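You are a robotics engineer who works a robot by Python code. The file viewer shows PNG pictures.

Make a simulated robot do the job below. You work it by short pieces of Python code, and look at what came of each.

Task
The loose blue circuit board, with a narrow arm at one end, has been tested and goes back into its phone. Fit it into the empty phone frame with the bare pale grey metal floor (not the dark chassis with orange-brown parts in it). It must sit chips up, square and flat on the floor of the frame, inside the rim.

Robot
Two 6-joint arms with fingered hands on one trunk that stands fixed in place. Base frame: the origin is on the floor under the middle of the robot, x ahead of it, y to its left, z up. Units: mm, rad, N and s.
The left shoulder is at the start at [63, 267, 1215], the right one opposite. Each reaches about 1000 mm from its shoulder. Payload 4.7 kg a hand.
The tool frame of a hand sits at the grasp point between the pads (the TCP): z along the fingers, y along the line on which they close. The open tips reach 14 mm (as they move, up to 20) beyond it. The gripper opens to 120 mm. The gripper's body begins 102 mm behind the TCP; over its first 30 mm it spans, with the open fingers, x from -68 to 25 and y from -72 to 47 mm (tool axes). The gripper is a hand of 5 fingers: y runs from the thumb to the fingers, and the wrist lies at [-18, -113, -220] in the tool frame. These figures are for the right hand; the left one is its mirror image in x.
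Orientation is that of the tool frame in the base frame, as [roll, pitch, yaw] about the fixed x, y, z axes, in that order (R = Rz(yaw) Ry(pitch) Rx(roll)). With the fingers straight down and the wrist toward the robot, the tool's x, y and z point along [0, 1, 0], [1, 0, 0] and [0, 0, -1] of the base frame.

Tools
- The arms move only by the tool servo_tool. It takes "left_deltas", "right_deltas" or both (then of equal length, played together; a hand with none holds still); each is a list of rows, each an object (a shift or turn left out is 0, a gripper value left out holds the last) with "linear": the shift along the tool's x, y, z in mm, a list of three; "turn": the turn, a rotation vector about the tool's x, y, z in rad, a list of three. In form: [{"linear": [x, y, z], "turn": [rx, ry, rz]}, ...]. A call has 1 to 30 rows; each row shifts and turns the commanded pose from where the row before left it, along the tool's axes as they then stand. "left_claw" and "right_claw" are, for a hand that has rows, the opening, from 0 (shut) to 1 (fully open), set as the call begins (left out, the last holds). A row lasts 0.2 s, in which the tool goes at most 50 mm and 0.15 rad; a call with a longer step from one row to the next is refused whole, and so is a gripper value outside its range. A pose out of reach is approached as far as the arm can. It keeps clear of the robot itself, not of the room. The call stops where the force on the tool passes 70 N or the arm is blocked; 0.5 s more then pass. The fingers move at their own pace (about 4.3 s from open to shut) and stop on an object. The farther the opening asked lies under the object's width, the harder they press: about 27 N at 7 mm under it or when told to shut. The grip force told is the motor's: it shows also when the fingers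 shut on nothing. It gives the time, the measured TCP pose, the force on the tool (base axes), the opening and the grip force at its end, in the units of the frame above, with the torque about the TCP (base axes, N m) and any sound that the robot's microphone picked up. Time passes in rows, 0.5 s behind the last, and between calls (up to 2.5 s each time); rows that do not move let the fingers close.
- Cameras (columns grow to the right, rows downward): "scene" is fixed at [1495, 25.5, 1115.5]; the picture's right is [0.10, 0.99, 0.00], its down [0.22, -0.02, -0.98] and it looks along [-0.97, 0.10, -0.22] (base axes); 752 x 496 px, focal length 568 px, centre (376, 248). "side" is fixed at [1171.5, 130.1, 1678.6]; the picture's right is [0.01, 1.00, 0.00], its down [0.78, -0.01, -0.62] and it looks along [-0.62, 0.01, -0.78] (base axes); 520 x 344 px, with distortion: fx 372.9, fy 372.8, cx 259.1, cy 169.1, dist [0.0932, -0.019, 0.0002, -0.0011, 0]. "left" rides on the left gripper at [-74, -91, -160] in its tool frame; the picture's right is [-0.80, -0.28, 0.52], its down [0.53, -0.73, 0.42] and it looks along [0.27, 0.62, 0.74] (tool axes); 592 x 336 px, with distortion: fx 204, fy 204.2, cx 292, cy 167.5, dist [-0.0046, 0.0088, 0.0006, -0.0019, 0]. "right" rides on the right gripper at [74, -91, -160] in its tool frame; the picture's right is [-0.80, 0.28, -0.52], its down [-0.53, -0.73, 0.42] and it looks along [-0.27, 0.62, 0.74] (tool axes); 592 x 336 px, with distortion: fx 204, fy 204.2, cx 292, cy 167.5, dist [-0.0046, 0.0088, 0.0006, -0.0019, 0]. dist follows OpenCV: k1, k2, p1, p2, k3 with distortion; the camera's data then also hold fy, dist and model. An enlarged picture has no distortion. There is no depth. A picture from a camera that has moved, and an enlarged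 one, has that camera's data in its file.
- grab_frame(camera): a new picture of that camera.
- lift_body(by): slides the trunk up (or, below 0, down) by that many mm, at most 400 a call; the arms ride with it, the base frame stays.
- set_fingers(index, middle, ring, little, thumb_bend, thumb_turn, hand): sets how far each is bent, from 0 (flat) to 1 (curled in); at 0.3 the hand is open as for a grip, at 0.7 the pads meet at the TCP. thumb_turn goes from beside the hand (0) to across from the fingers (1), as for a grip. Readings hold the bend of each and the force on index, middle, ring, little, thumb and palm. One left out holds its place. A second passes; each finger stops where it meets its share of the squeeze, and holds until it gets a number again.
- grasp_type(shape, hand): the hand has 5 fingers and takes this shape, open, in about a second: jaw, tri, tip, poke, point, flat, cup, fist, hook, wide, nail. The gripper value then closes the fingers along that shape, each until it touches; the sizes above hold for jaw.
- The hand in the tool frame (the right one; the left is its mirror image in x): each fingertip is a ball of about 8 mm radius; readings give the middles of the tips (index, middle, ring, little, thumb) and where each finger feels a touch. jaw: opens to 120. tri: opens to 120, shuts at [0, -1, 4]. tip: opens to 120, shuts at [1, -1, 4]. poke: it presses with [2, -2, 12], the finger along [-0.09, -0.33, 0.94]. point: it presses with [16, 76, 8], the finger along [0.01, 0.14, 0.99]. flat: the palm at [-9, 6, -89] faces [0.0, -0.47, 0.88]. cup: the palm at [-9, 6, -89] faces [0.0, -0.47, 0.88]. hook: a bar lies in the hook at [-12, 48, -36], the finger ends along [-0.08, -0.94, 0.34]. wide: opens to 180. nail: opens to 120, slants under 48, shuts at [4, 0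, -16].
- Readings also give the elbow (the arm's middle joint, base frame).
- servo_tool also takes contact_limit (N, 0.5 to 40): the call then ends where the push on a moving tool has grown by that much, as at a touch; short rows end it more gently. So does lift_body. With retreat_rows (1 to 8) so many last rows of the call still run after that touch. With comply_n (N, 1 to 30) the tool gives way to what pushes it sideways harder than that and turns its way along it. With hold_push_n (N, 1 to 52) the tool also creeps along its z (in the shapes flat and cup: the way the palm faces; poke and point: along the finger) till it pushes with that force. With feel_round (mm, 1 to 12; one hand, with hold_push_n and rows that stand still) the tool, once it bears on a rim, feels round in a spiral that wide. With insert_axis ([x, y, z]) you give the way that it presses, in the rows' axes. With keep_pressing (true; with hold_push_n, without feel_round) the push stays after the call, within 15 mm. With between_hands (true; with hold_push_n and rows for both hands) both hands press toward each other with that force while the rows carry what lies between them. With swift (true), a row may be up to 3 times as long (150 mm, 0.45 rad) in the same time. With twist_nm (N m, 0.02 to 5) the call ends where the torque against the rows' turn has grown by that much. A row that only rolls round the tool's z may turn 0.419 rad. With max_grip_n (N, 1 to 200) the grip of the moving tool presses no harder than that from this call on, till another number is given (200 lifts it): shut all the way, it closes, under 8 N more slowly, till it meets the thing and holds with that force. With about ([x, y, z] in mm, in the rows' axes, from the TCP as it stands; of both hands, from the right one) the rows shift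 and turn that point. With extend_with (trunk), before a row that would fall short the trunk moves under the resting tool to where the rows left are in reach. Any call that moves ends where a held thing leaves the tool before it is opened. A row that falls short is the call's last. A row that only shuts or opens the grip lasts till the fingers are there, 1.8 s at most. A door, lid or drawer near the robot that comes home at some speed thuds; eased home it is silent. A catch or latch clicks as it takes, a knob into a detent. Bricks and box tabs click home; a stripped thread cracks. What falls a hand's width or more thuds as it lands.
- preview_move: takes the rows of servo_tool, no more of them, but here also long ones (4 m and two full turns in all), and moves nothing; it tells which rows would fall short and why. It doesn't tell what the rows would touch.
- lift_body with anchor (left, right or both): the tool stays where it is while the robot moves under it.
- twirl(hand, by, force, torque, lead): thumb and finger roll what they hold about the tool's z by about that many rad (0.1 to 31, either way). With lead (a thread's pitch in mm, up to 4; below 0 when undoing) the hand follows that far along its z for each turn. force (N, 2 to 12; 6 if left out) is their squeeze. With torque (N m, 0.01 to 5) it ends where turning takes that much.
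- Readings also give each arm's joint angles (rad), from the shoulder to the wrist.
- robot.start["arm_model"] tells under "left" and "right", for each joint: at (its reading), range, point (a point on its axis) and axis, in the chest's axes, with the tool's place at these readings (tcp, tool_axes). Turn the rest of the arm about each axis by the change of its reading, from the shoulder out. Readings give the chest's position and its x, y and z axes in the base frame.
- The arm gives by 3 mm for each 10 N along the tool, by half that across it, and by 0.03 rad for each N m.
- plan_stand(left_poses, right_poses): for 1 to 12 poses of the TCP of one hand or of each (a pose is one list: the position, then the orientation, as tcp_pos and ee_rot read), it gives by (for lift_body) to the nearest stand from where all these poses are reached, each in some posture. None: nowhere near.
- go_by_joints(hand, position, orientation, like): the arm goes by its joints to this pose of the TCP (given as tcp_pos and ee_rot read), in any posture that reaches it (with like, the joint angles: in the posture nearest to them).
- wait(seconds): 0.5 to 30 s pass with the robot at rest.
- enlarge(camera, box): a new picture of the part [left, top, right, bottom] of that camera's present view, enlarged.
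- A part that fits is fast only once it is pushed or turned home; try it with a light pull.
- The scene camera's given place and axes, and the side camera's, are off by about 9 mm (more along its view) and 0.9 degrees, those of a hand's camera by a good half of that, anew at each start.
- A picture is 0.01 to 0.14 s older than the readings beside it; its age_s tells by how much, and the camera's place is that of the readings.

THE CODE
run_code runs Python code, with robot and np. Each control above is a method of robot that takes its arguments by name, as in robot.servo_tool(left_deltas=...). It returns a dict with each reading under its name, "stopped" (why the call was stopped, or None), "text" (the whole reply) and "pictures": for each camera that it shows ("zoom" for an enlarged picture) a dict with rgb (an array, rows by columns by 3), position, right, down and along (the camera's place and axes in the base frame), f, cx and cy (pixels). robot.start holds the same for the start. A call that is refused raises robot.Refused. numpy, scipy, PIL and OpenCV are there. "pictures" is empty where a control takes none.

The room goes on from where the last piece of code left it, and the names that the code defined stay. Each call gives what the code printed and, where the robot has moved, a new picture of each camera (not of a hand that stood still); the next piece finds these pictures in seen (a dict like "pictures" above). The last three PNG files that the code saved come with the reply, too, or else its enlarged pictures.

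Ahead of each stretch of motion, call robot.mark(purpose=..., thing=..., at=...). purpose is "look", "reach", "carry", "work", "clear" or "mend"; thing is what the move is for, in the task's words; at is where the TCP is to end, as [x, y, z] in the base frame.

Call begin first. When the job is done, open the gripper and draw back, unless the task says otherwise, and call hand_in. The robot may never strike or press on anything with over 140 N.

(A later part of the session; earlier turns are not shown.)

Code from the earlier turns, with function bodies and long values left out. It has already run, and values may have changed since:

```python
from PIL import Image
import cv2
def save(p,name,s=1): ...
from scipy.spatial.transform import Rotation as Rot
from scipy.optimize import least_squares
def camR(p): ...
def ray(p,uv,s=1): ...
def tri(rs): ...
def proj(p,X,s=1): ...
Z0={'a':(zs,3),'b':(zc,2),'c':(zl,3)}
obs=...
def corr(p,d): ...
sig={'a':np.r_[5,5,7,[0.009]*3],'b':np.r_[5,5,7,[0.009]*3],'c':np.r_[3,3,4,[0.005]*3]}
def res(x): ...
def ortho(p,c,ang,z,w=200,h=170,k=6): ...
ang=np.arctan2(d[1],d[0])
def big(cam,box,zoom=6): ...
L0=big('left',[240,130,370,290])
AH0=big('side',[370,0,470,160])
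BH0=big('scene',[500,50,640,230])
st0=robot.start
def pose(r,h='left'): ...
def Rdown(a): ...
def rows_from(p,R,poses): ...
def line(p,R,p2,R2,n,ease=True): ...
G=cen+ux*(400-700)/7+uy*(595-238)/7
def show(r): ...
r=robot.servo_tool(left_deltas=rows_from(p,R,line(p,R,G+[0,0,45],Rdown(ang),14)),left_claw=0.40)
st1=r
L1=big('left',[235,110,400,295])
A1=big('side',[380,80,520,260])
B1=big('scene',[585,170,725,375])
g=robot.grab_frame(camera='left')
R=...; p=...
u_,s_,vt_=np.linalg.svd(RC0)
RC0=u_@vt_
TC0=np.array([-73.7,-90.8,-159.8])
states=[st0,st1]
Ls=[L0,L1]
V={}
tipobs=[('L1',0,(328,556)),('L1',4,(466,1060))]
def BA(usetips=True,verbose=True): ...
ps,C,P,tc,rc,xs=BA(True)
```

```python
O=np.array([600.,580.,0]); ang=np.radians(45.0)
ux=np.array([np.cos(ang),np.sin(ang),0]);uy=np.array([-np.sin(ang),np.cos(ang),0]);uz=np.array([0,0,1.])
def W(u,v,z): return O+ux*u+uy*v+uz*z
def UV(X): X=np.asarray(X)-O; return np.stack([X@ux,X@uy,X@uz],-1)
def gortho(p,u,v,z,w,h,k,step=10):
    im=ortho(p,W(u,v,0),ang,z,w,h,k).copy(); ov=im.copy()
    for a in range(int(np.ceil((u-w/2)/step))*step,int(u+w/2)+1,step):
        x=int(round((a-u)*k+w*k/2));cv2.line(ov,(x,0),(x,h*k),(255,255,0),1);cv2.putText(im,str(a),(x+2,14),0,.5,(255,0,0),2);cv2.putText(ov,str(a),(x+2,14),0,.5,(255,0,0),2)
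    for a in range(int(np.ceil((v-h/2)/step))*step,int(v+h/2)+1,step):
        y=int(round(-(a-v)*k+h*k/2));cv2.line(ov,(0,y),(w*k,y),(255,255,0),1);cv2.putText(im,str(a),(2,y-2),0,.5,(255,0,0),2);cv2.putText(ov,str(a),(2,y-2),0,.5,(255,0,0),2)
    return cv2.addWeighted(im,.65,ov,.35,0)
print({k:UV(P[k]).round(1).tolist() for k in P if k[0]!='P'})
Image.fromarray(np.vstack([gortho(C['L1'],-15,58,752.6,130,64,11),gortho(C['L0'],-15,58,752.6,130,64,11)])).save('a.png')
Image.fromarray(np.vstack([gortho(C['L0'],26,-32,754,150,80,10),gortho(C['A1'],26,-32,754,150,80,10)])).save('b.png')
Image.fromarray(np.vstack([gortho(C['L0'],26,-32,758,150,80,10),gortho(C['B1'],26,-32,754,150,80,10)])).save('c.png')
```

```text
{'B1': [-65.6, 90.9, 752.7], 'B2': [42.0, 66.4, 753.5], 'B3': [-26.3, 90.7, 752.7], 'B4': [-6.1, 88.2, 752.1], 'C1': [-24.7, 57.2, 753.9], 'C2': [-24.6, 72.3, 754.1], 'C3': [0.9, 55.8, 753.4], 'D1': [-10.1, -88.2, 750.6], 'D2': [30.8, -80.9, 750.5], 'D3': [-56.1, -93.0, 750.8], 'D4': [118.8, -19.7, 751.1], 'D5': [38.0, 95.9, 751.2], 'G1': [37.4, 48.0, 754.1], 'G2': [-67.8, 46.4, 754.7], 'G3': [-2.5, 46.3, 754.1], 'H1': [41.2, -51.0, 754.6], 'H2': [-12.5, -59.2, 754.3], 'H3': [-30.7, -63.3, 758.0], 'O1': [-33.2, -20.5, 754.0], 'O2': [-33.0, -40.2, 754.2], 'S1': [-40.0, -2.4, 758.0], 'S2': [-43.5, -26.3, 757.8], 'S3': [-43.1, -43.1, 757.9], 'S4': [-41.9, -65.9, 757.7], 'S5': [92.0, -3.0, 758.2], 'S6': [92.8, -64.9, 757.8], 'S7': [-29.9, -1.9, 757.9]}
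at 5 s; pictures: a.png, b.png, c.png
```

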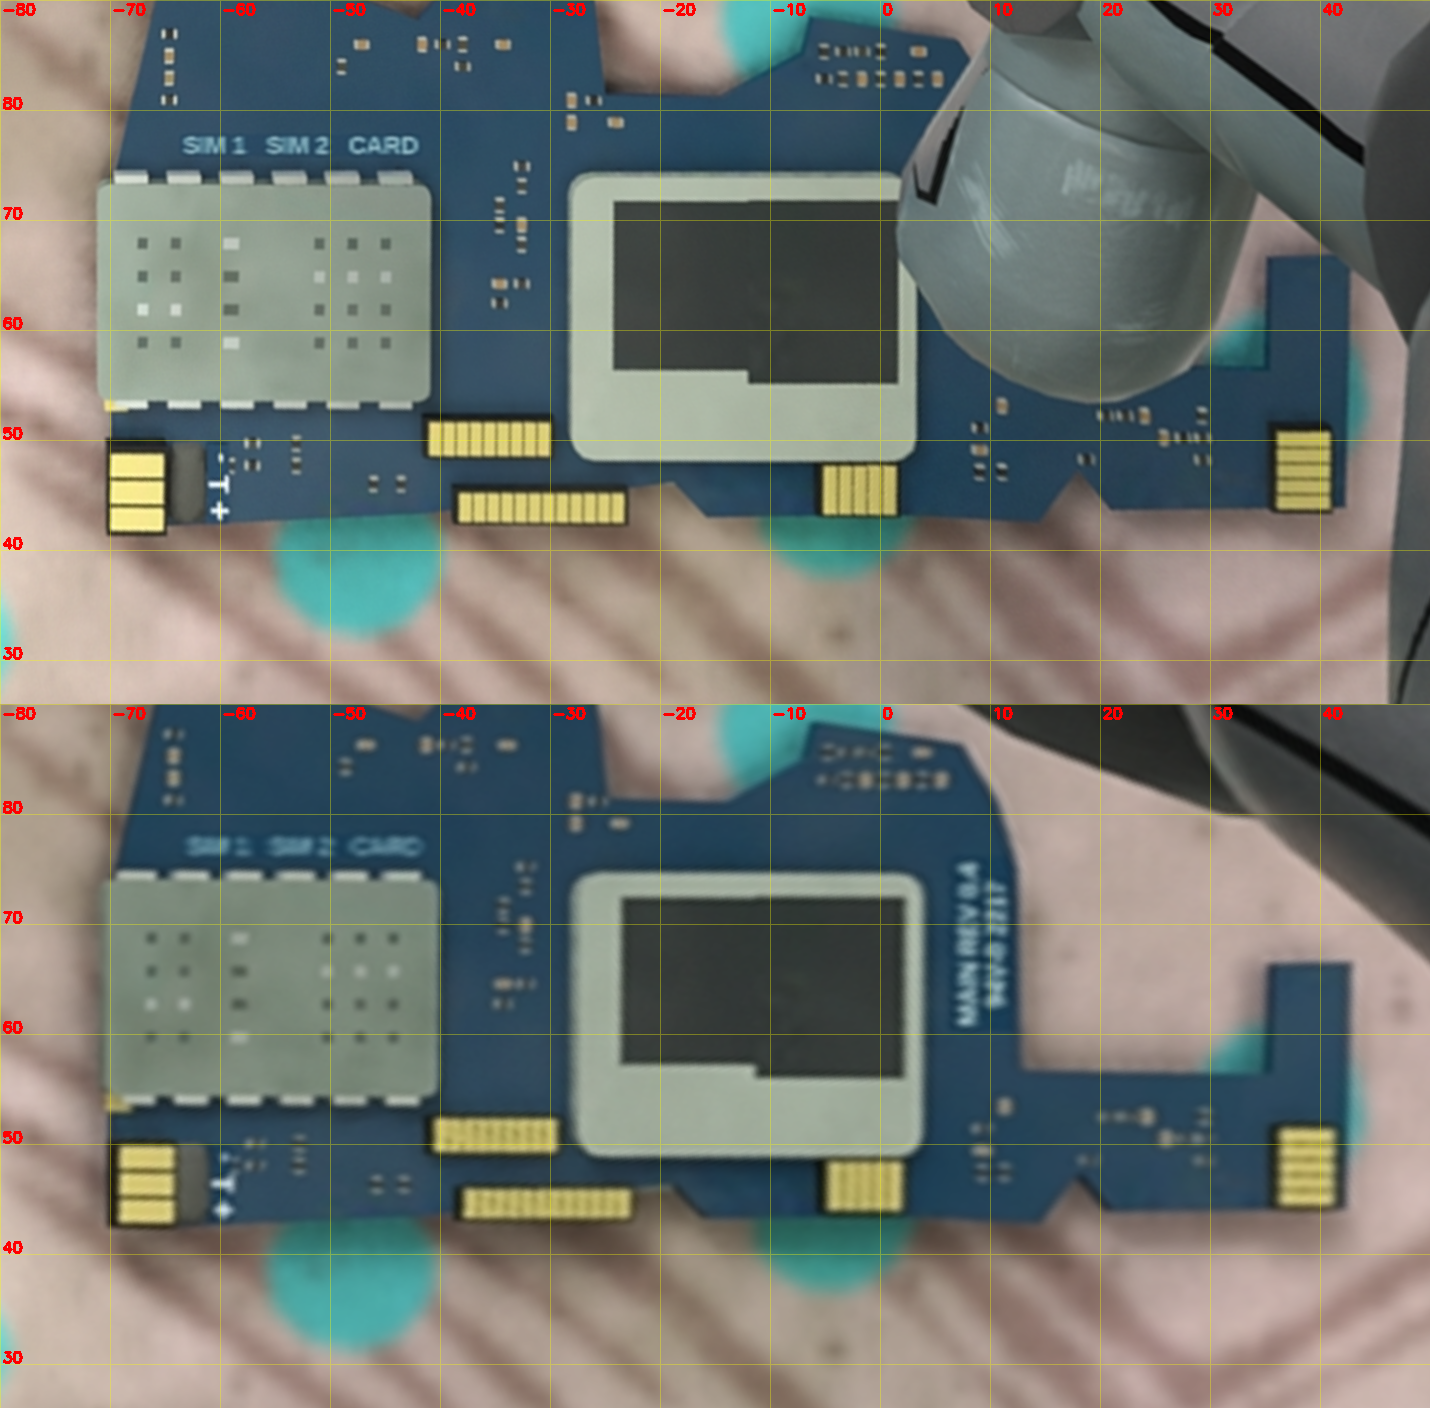

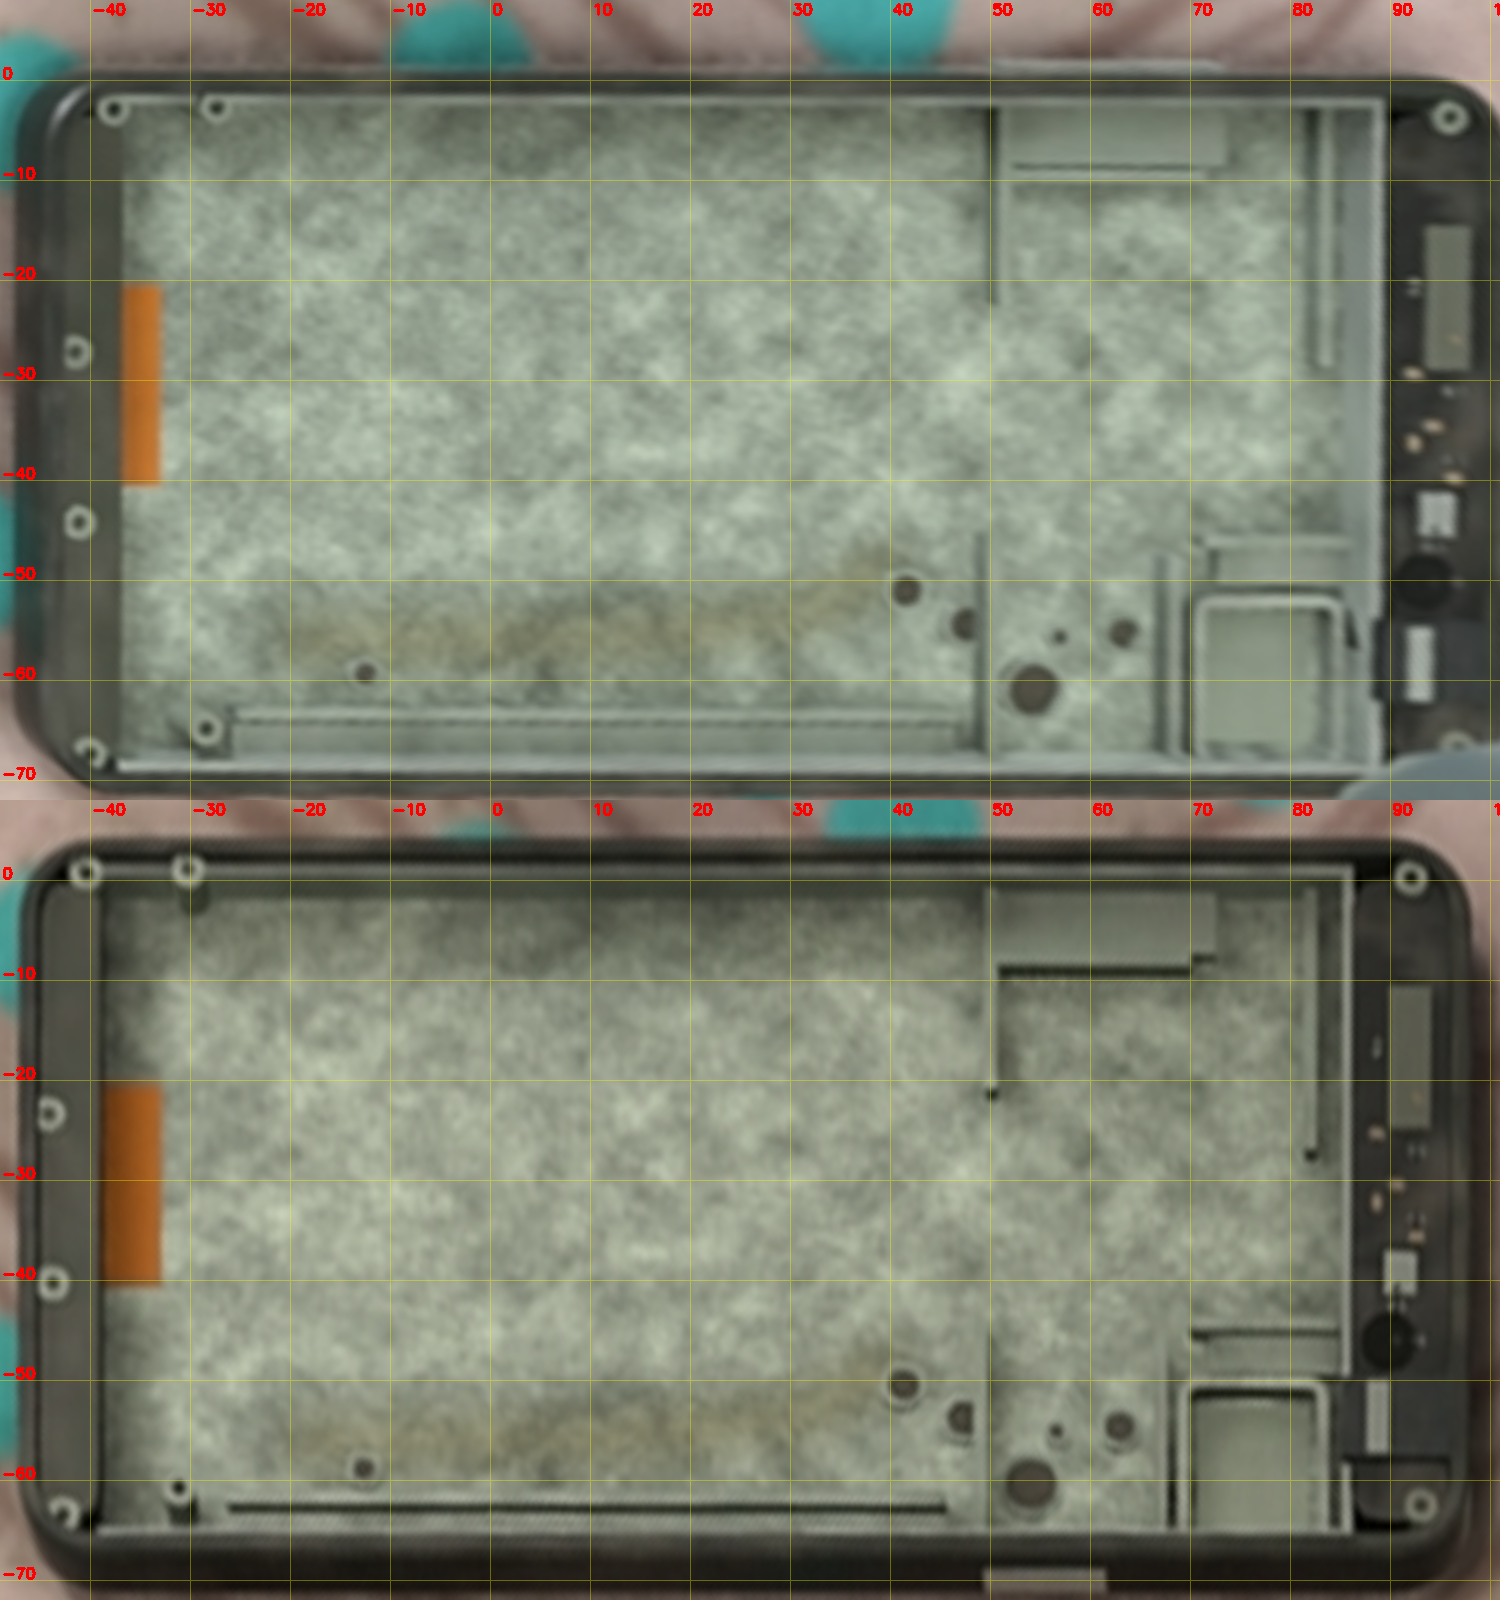

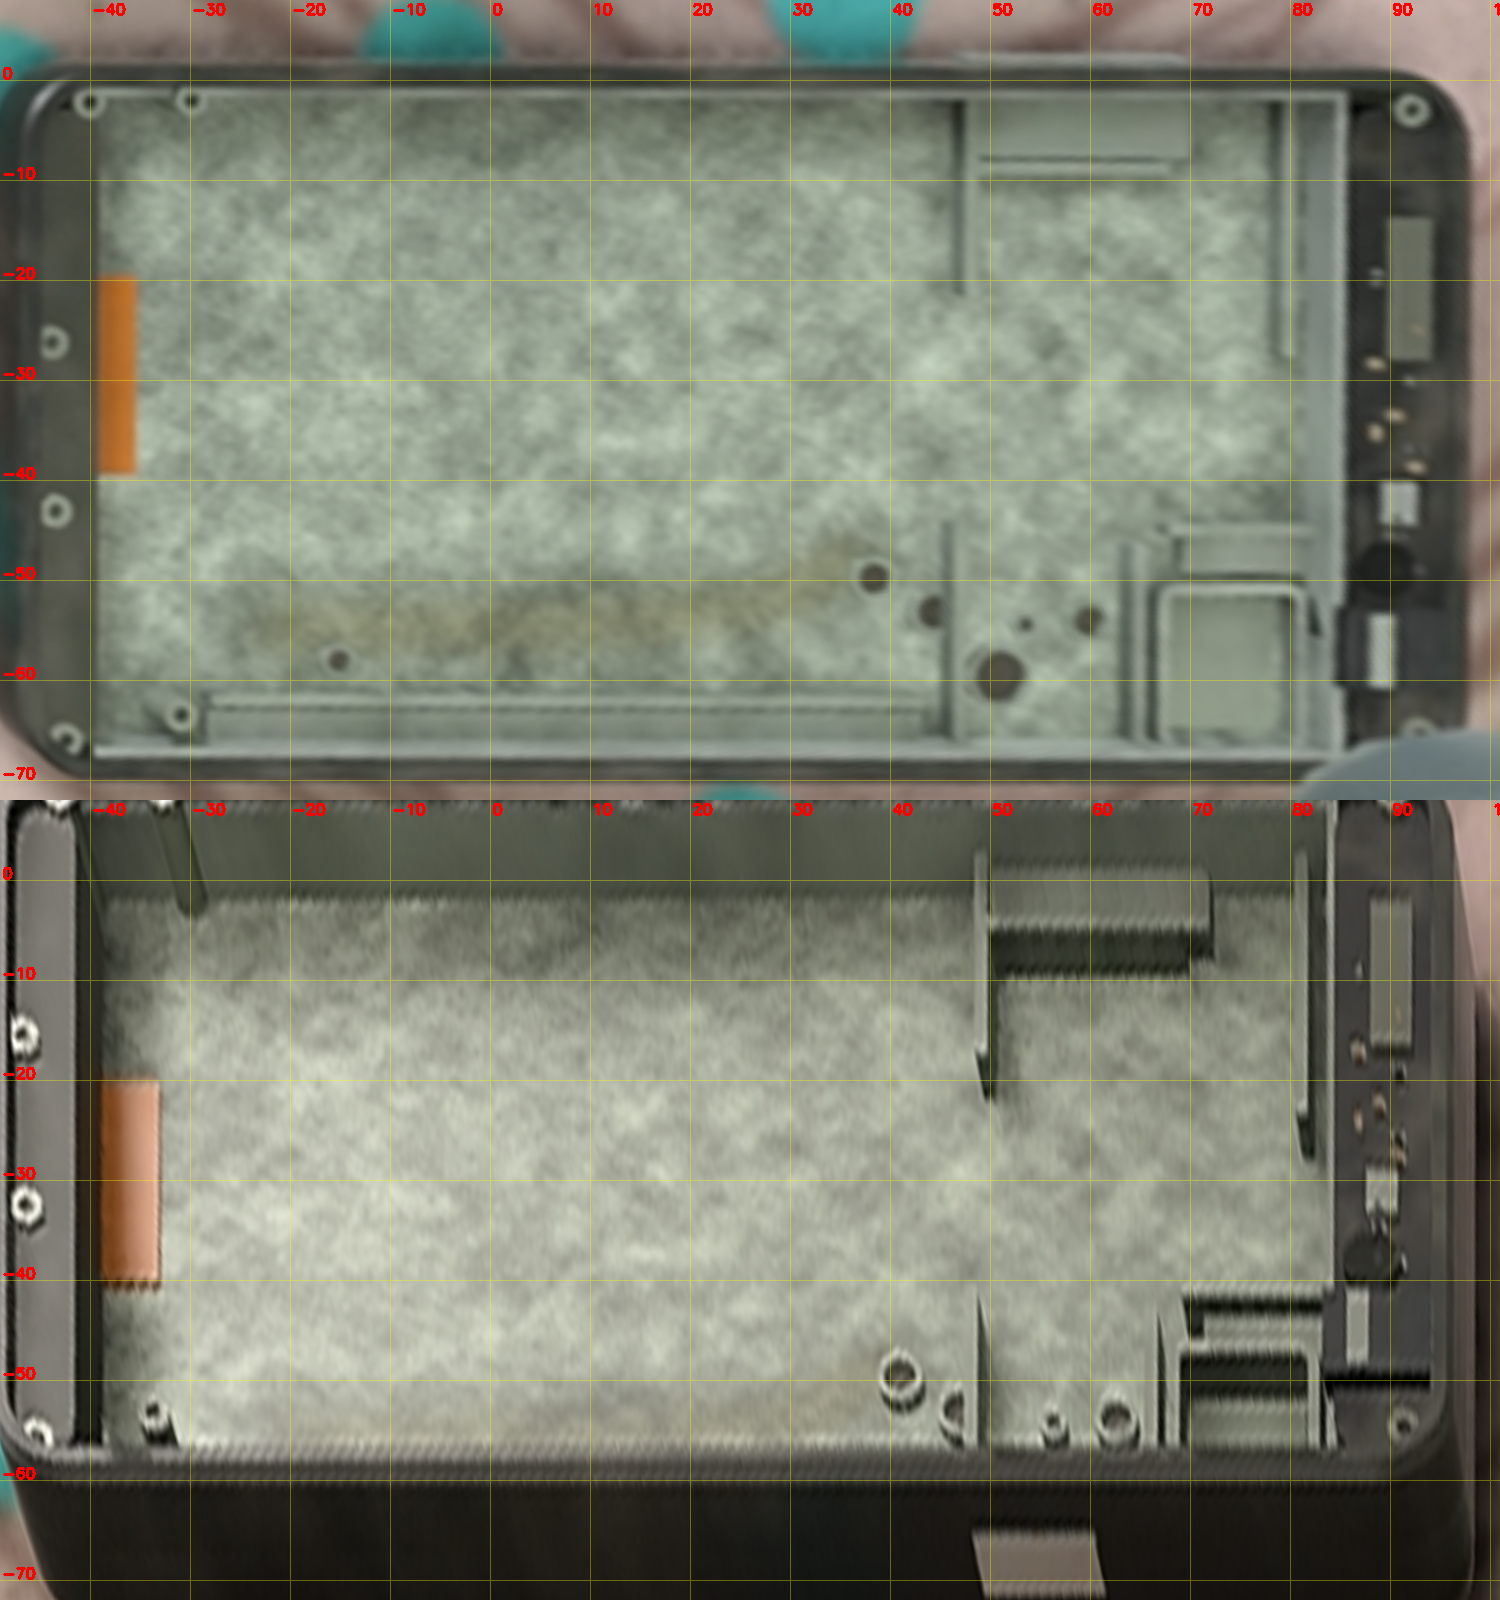

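```python
tgt=W(-15,62.5,750.0)
robot.mark(purpose='reach',thing='blue circuit board',at=tgt.tolist())
p,R=ps[1]
r=robot.servo_tool(left_deltas=rows_from(p,R,line(p,R,tgt,Rdown(ang),7))); show(r)
st2=r
L2=big('left',[235,90,400,275]); A2=big('side',[380,100,520,260]); B2=big('scene',[585,200,725,375])
save(L2,'a.png',1.4);save(A2,'b.png',1.3);save(B2,'c.png',1.2)
print(UV(pose(r)[0]))
```

```text
stopped: None
t: 6.6
left_tcp_pos: [545.3, 612.0, 751.0]
left_ee_rot: [3.138, 0.003, 0.783]
left_wrist_force: [-0.1, -0.2, -1.0]
left_moment: [-0.02, 0.0, -0.02]
left_width: 48.3
left_grasp_force: 0.0
left_shape: nail
left_bend: [0.63, 0.93, 0.95, 0.96, 0.42, 1.0]
left_finger forces: [0.0, 0.0, 0.0, 0.0, 0.0, 0.0]
left_fingertips: [[-0.7, 32.6, -15.5], [11.0, -3.6, -56.7], [28.5, -8.7, -65.8], [44.0, -10.1, -73.7], [-2.0, -33.9, -17.0]]
left_joint angles: [0.164, 0.991, 0.0, 1.293, 1.538, -1.225, -1.072]
left_elbow: [160.6, 619.5, 990.9]
left joints allow a turn about the tool's z of: [1.222, -2.443]
trunk travel left (down, up): [-691.0, 249.0]
[-16.05132393  61.30615793 751.        ]
at 7 s; pictures: scene, left, side, a.png, b.png, c.png
```

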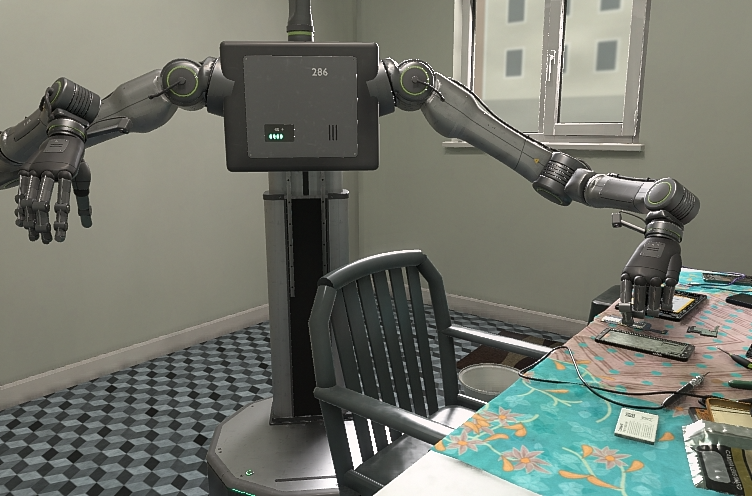

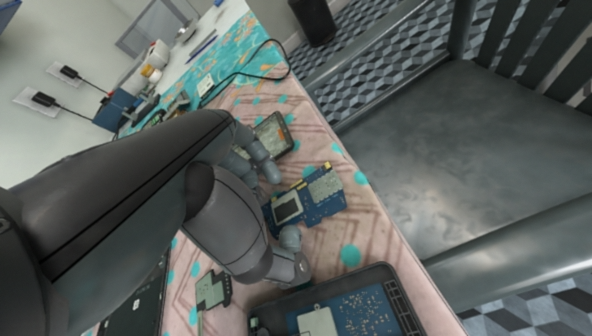

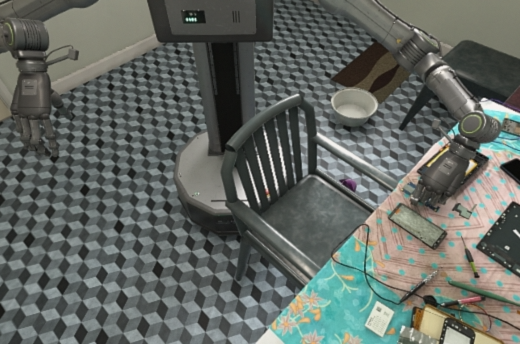

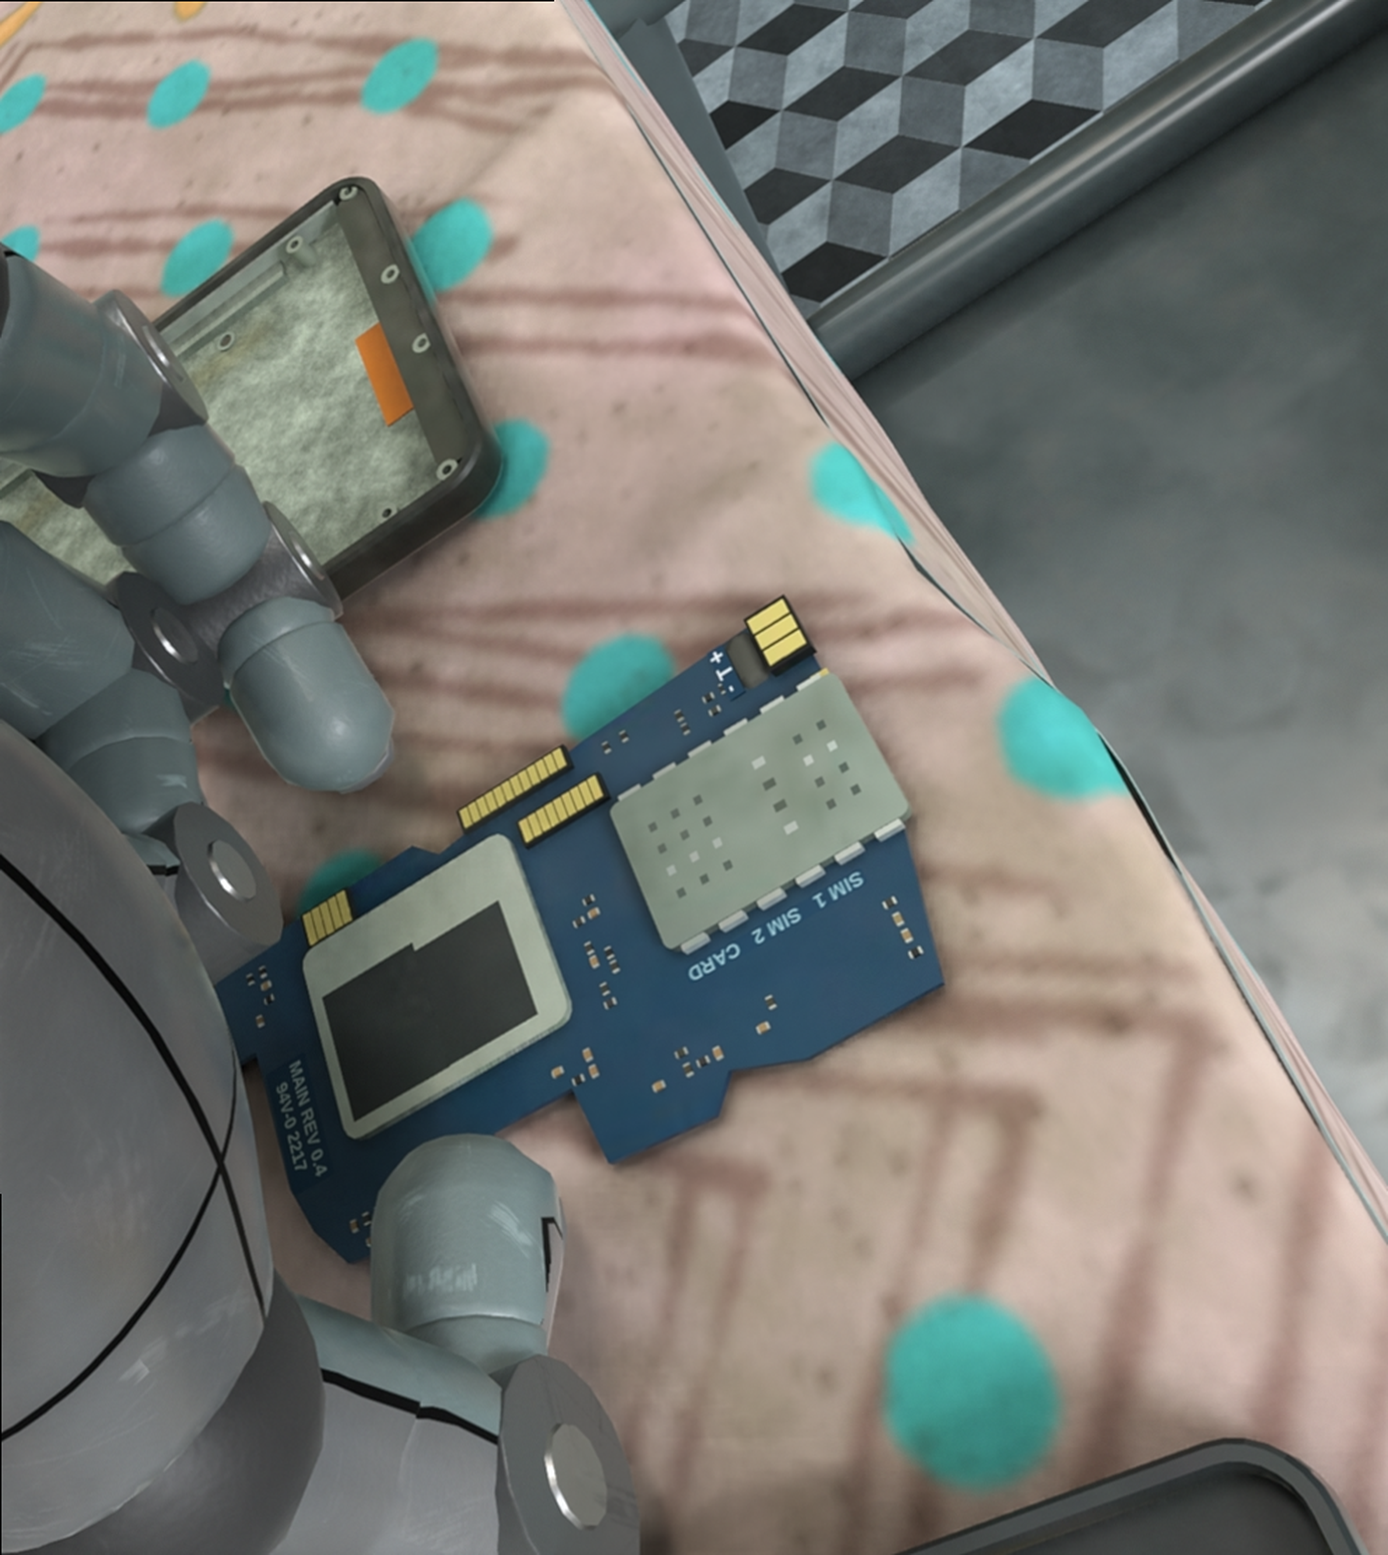

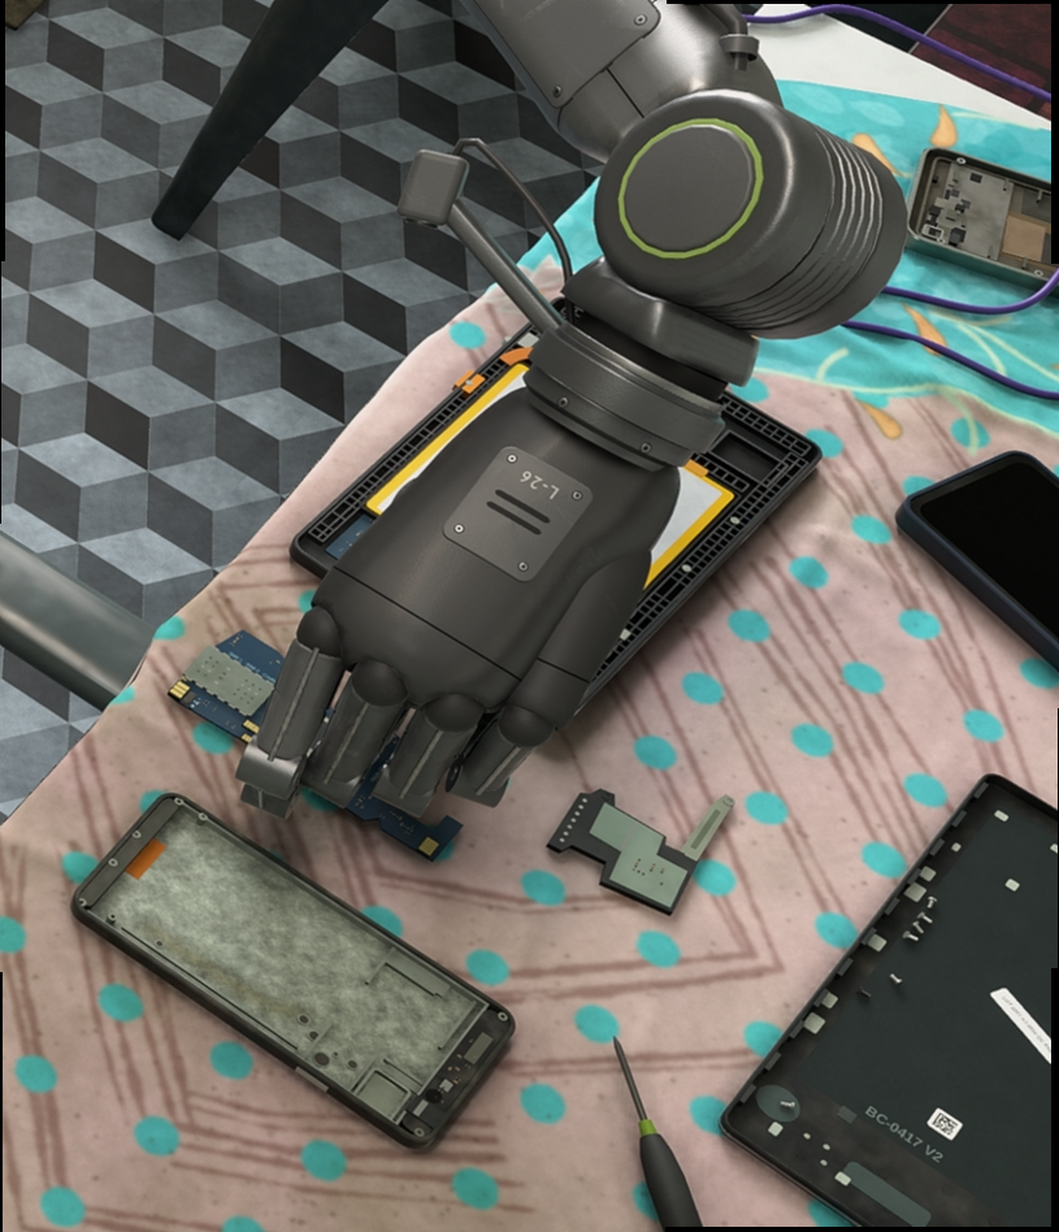

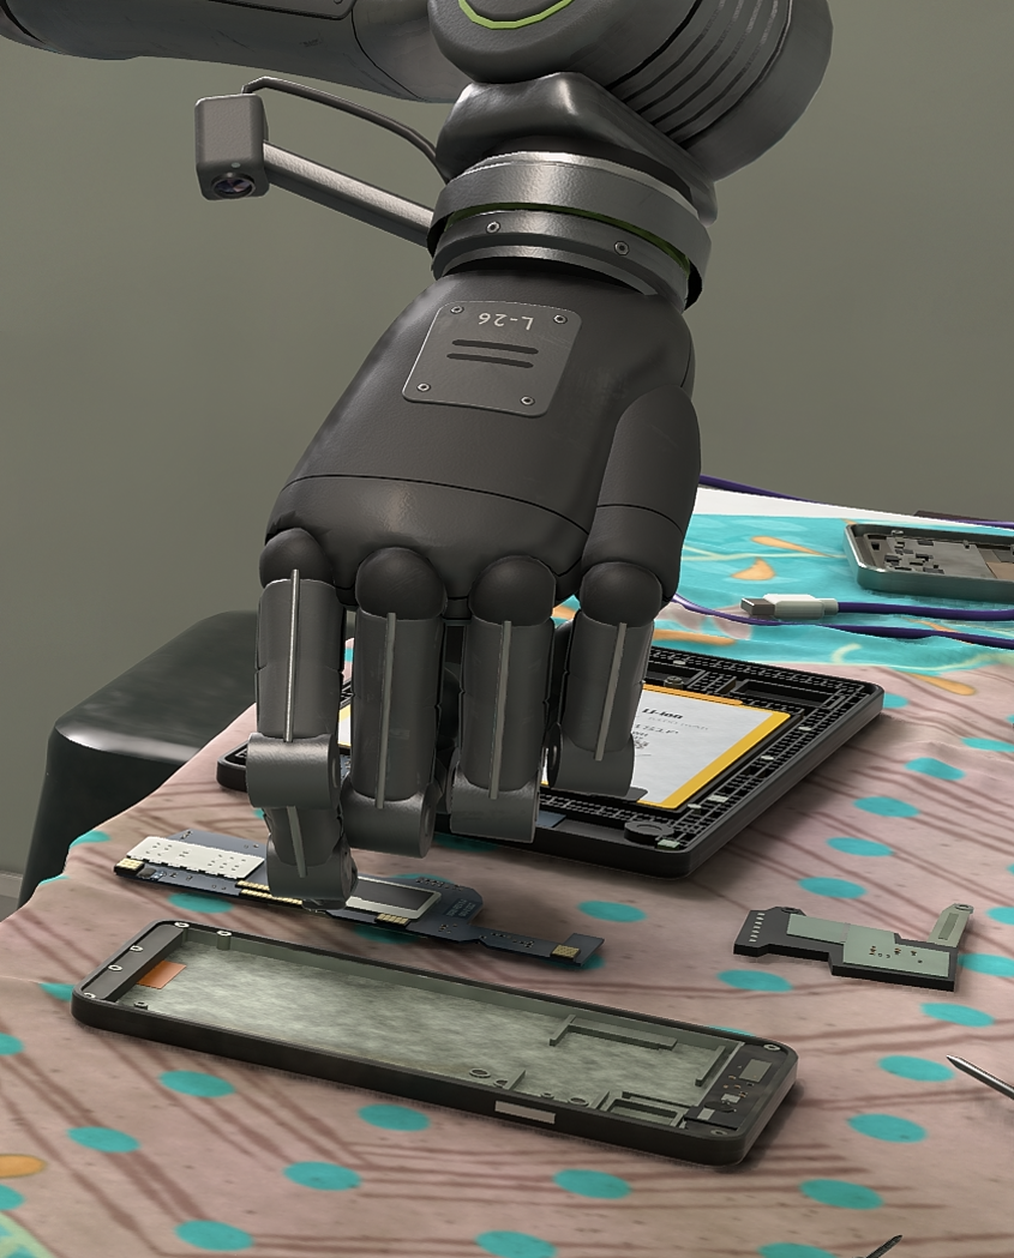

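```python
states.append(st2);Ls.append(L2)
V['L2']=(L2,1.4,'left',2,dict(S1=(447,469),S2=(420,344),S3=(390,273),S4=(347,191),S7=(388,512),G2=(777,632),G3=(328,918),B1=(943,982),D1=(197,258),D3=(401,76),H2=(226,341),H3=(294,244),O1=(390,426),O2=(356,338),B3=(612,1161),C1=(499,901),C2=(537,1014),C3=(322,997)))
V['A2']=(A2,1.3,'side',2,dict(P1=(512,458),P2=(577,495),P3=(459,528),P4=(523,566),S1=(179,801),S2=(136,834),S3=(113,862),S5=(503,1016),S6=(418,1132),G1=(428,846),G2=(179,689)))
V['B2']=(B2,1.2,'scene',2,dict(P1=(457,310),P2=(560,318),P3=(424,387),P4=(528,400),S1=(181,924),S2=(136,948),S3=(115,968),S5=(772,1047),S6=(718,1133),G1=(565,951),G2=(129,863),G3=(393,918)))
ps,C,P,tc,rc,xs=BA(True)
print({k:UV(P[k]).round(1).tolist() for k in P if k[0]!='P'})
p,R=ps[2];print(UV(p),Rot.from_matrix(R).as_euler('xyz'))
tips=[p+R@np.array(st2['left_fingertips'][i]) for i in (0,4)];print(UV(tips))
for uv,t in zip([(328,724),(466,1228)],tips):
    o,d=ray(C['L2'],uv,1.4);print(UV(o+d*((t[2]-o[2])/d[2])))
im=gortho(C['L1'],-15,62,P['B3'][2],130,90,10)
for t in UV(tips): cv2.circle(im,(int((t[0]+15)*10+650),int(-(t[1]-62)*10+450)),85,(255,0,0),2);cv2.circle(im,(int((t[0]+15)*10+650),int(-(t[1]-62)*10+450)),53,(255,0,255),2)
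Image.fromarray(im).save('a.png')
Image.fromarray(B2['rgb'][640:840,70:530]).resize((1840,800),Image.LANCZOS).save('b.png')
Image.fromarray(B1['rgb'][760:1010,70:530]).resize((1840,1000),Image.LANCZOS).save('c.png')
```

```text
[[ 0.44 -0.18 -1.13  0.04 -0.48  0.77]
 [ 0.4   0.3   0.23  1.29  0.49  0.56]
 [ 0.62  0.34 -1.46 -0.45  0.26  0.32]] 
 [[ 1.3  0.2 -0.2  0.2 -0.8  0.2 -1.  -0.3  0.1 -0.6  0.  -0.4]
 [ 0.6  0.6 -0.1 -0.2  0.5 -0.  -0.5 -1.3 -0.   0.5 -0.4  0.5]
 [-0.   2.1  0.4  0.7  0.4  0.1 -0.4 -1.3 -0.2 -0.9 -0.3  0.2]] 0.5514335110224364 3.7743785455416896
tip [318. 554.] (328, 556)
tip [ 473. 1063.] (466, 1060)
[array([467.2, 516.8, 964.1]), array([548.6, 612.9, 795.2]), array([545.3, 613.7, 751.3])]
{'B1': [489.3, 597.7, 752.7], 'B2': [582.7, 656.5, 753.5], 'B3': [517.1, 625.2, 752.9], 'B4': [533.2, 637.8, 752.2], 'C1': [542.0, 602.7, 754.1], 'C2': [531.5, 613.5, 754.2], 'C3': [560.5, 619.9, 754.8], 'D1': [655.1, 510.3, 750.6], 'D2': [679.0, 544.3, 750.6], 'D3': [626.0, 474.3, 750.8], 'D4': [698.0, 649.8, 751.0], 'D5': [559.0, 674.4, 751.1], 'G1': [592.5, 640.2, 754.1], 'G2': [519.2, 564.6, 754.8], 'G3': [565.4, 610.7, 754.1], 'H1': [665.2, 572.9, 754.6], 'H2': [633.0, 529.1, 754.3], 'H3': [623.0, 513.3, 758.1], 'O1': [590.9, 541.8, 754.1], 'O2': [605.0, 527.9, 754.3], 'P1': [3.0, -27.5, -152.6], 'P2': [27.2, -27.1, -153.2], 'P3': [3.0, -1.5, -136.8], 'P4': [27.1, -1.5, -136.7], 'S1': [573.4, 549.8, 758.0], 'S2': [587.8, 530.4, 757.9], 'S3': [599.9, 518.8, 757.9], 'S4': [616.9, 503.5, 757.8], 'S5': [667.1, 642.7, 758.2], 'S6': [711.6, 599.4, 757.8], 'S7': [580.2, 557.2, 757.9]}
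{'B1': [-65.8, 90.8, 752.7], 'B2': [41.8, 66.3, 753.5], 'B3': [-26.6, 90.6, 752.9], 'B4': [-6.3, 88.1, 752.2], 'C1': [-25.0, 57.0, 754.1], 'C2': [-24.8, 72.1, 754.2], 'C3': [0.3, 56.1, 754.8], 'D1': [-10.3, -88.2, 750.6], 'D2': [30.6, -81.1, 750.6], 'D3': [-56.3, -93.1, 750.8], 'D4': [118.6, -19.9, 751.0], 'D5': [37.8, 95.8, 751.1], 'G1': [37.2, 47.9, 754.1], 'G2': [-68.0, 46.3, 754.8], 'G3': [-2.7, 46.2, 754.1], 'H1': [41.0, -51.1, 754.6], 'H2': [-12.7, -59.3, 754.3], 'H3': [-30.9, -63.5, 758.1], 'O1': [-33.4, -20.5, 754.1], 'O2': [-33.3, -40.4, 754.3], 'S1': [-40.2, -2.5, 758.0], 'S2': [-43.7, -26.4, 757.9], 'S3': [-43.4, -43.2, 757.9], 'S4': [-42.2, -66.1, 757.8], 'S5': [91.8, -3.1, 758.2], 'S6': [92.6, -65.2, 757.8], 'S7': [-30.1, -2.1, 757.9]}
[-14.85507454  62.50924298 751.34748929] [3.13947108e+00 2.22157600e-03 7.82839183e-01]
[[-15.60382098  29.94401004 766.91813418]
 [-16.73061485  96.45014392 768.27993129]]
[-16.82706033  31.03993968 766.91813418]
[-16.12930585  95.84775924 768.27993129]
at 7 s; pictures: a.png, b.png, c.png
```

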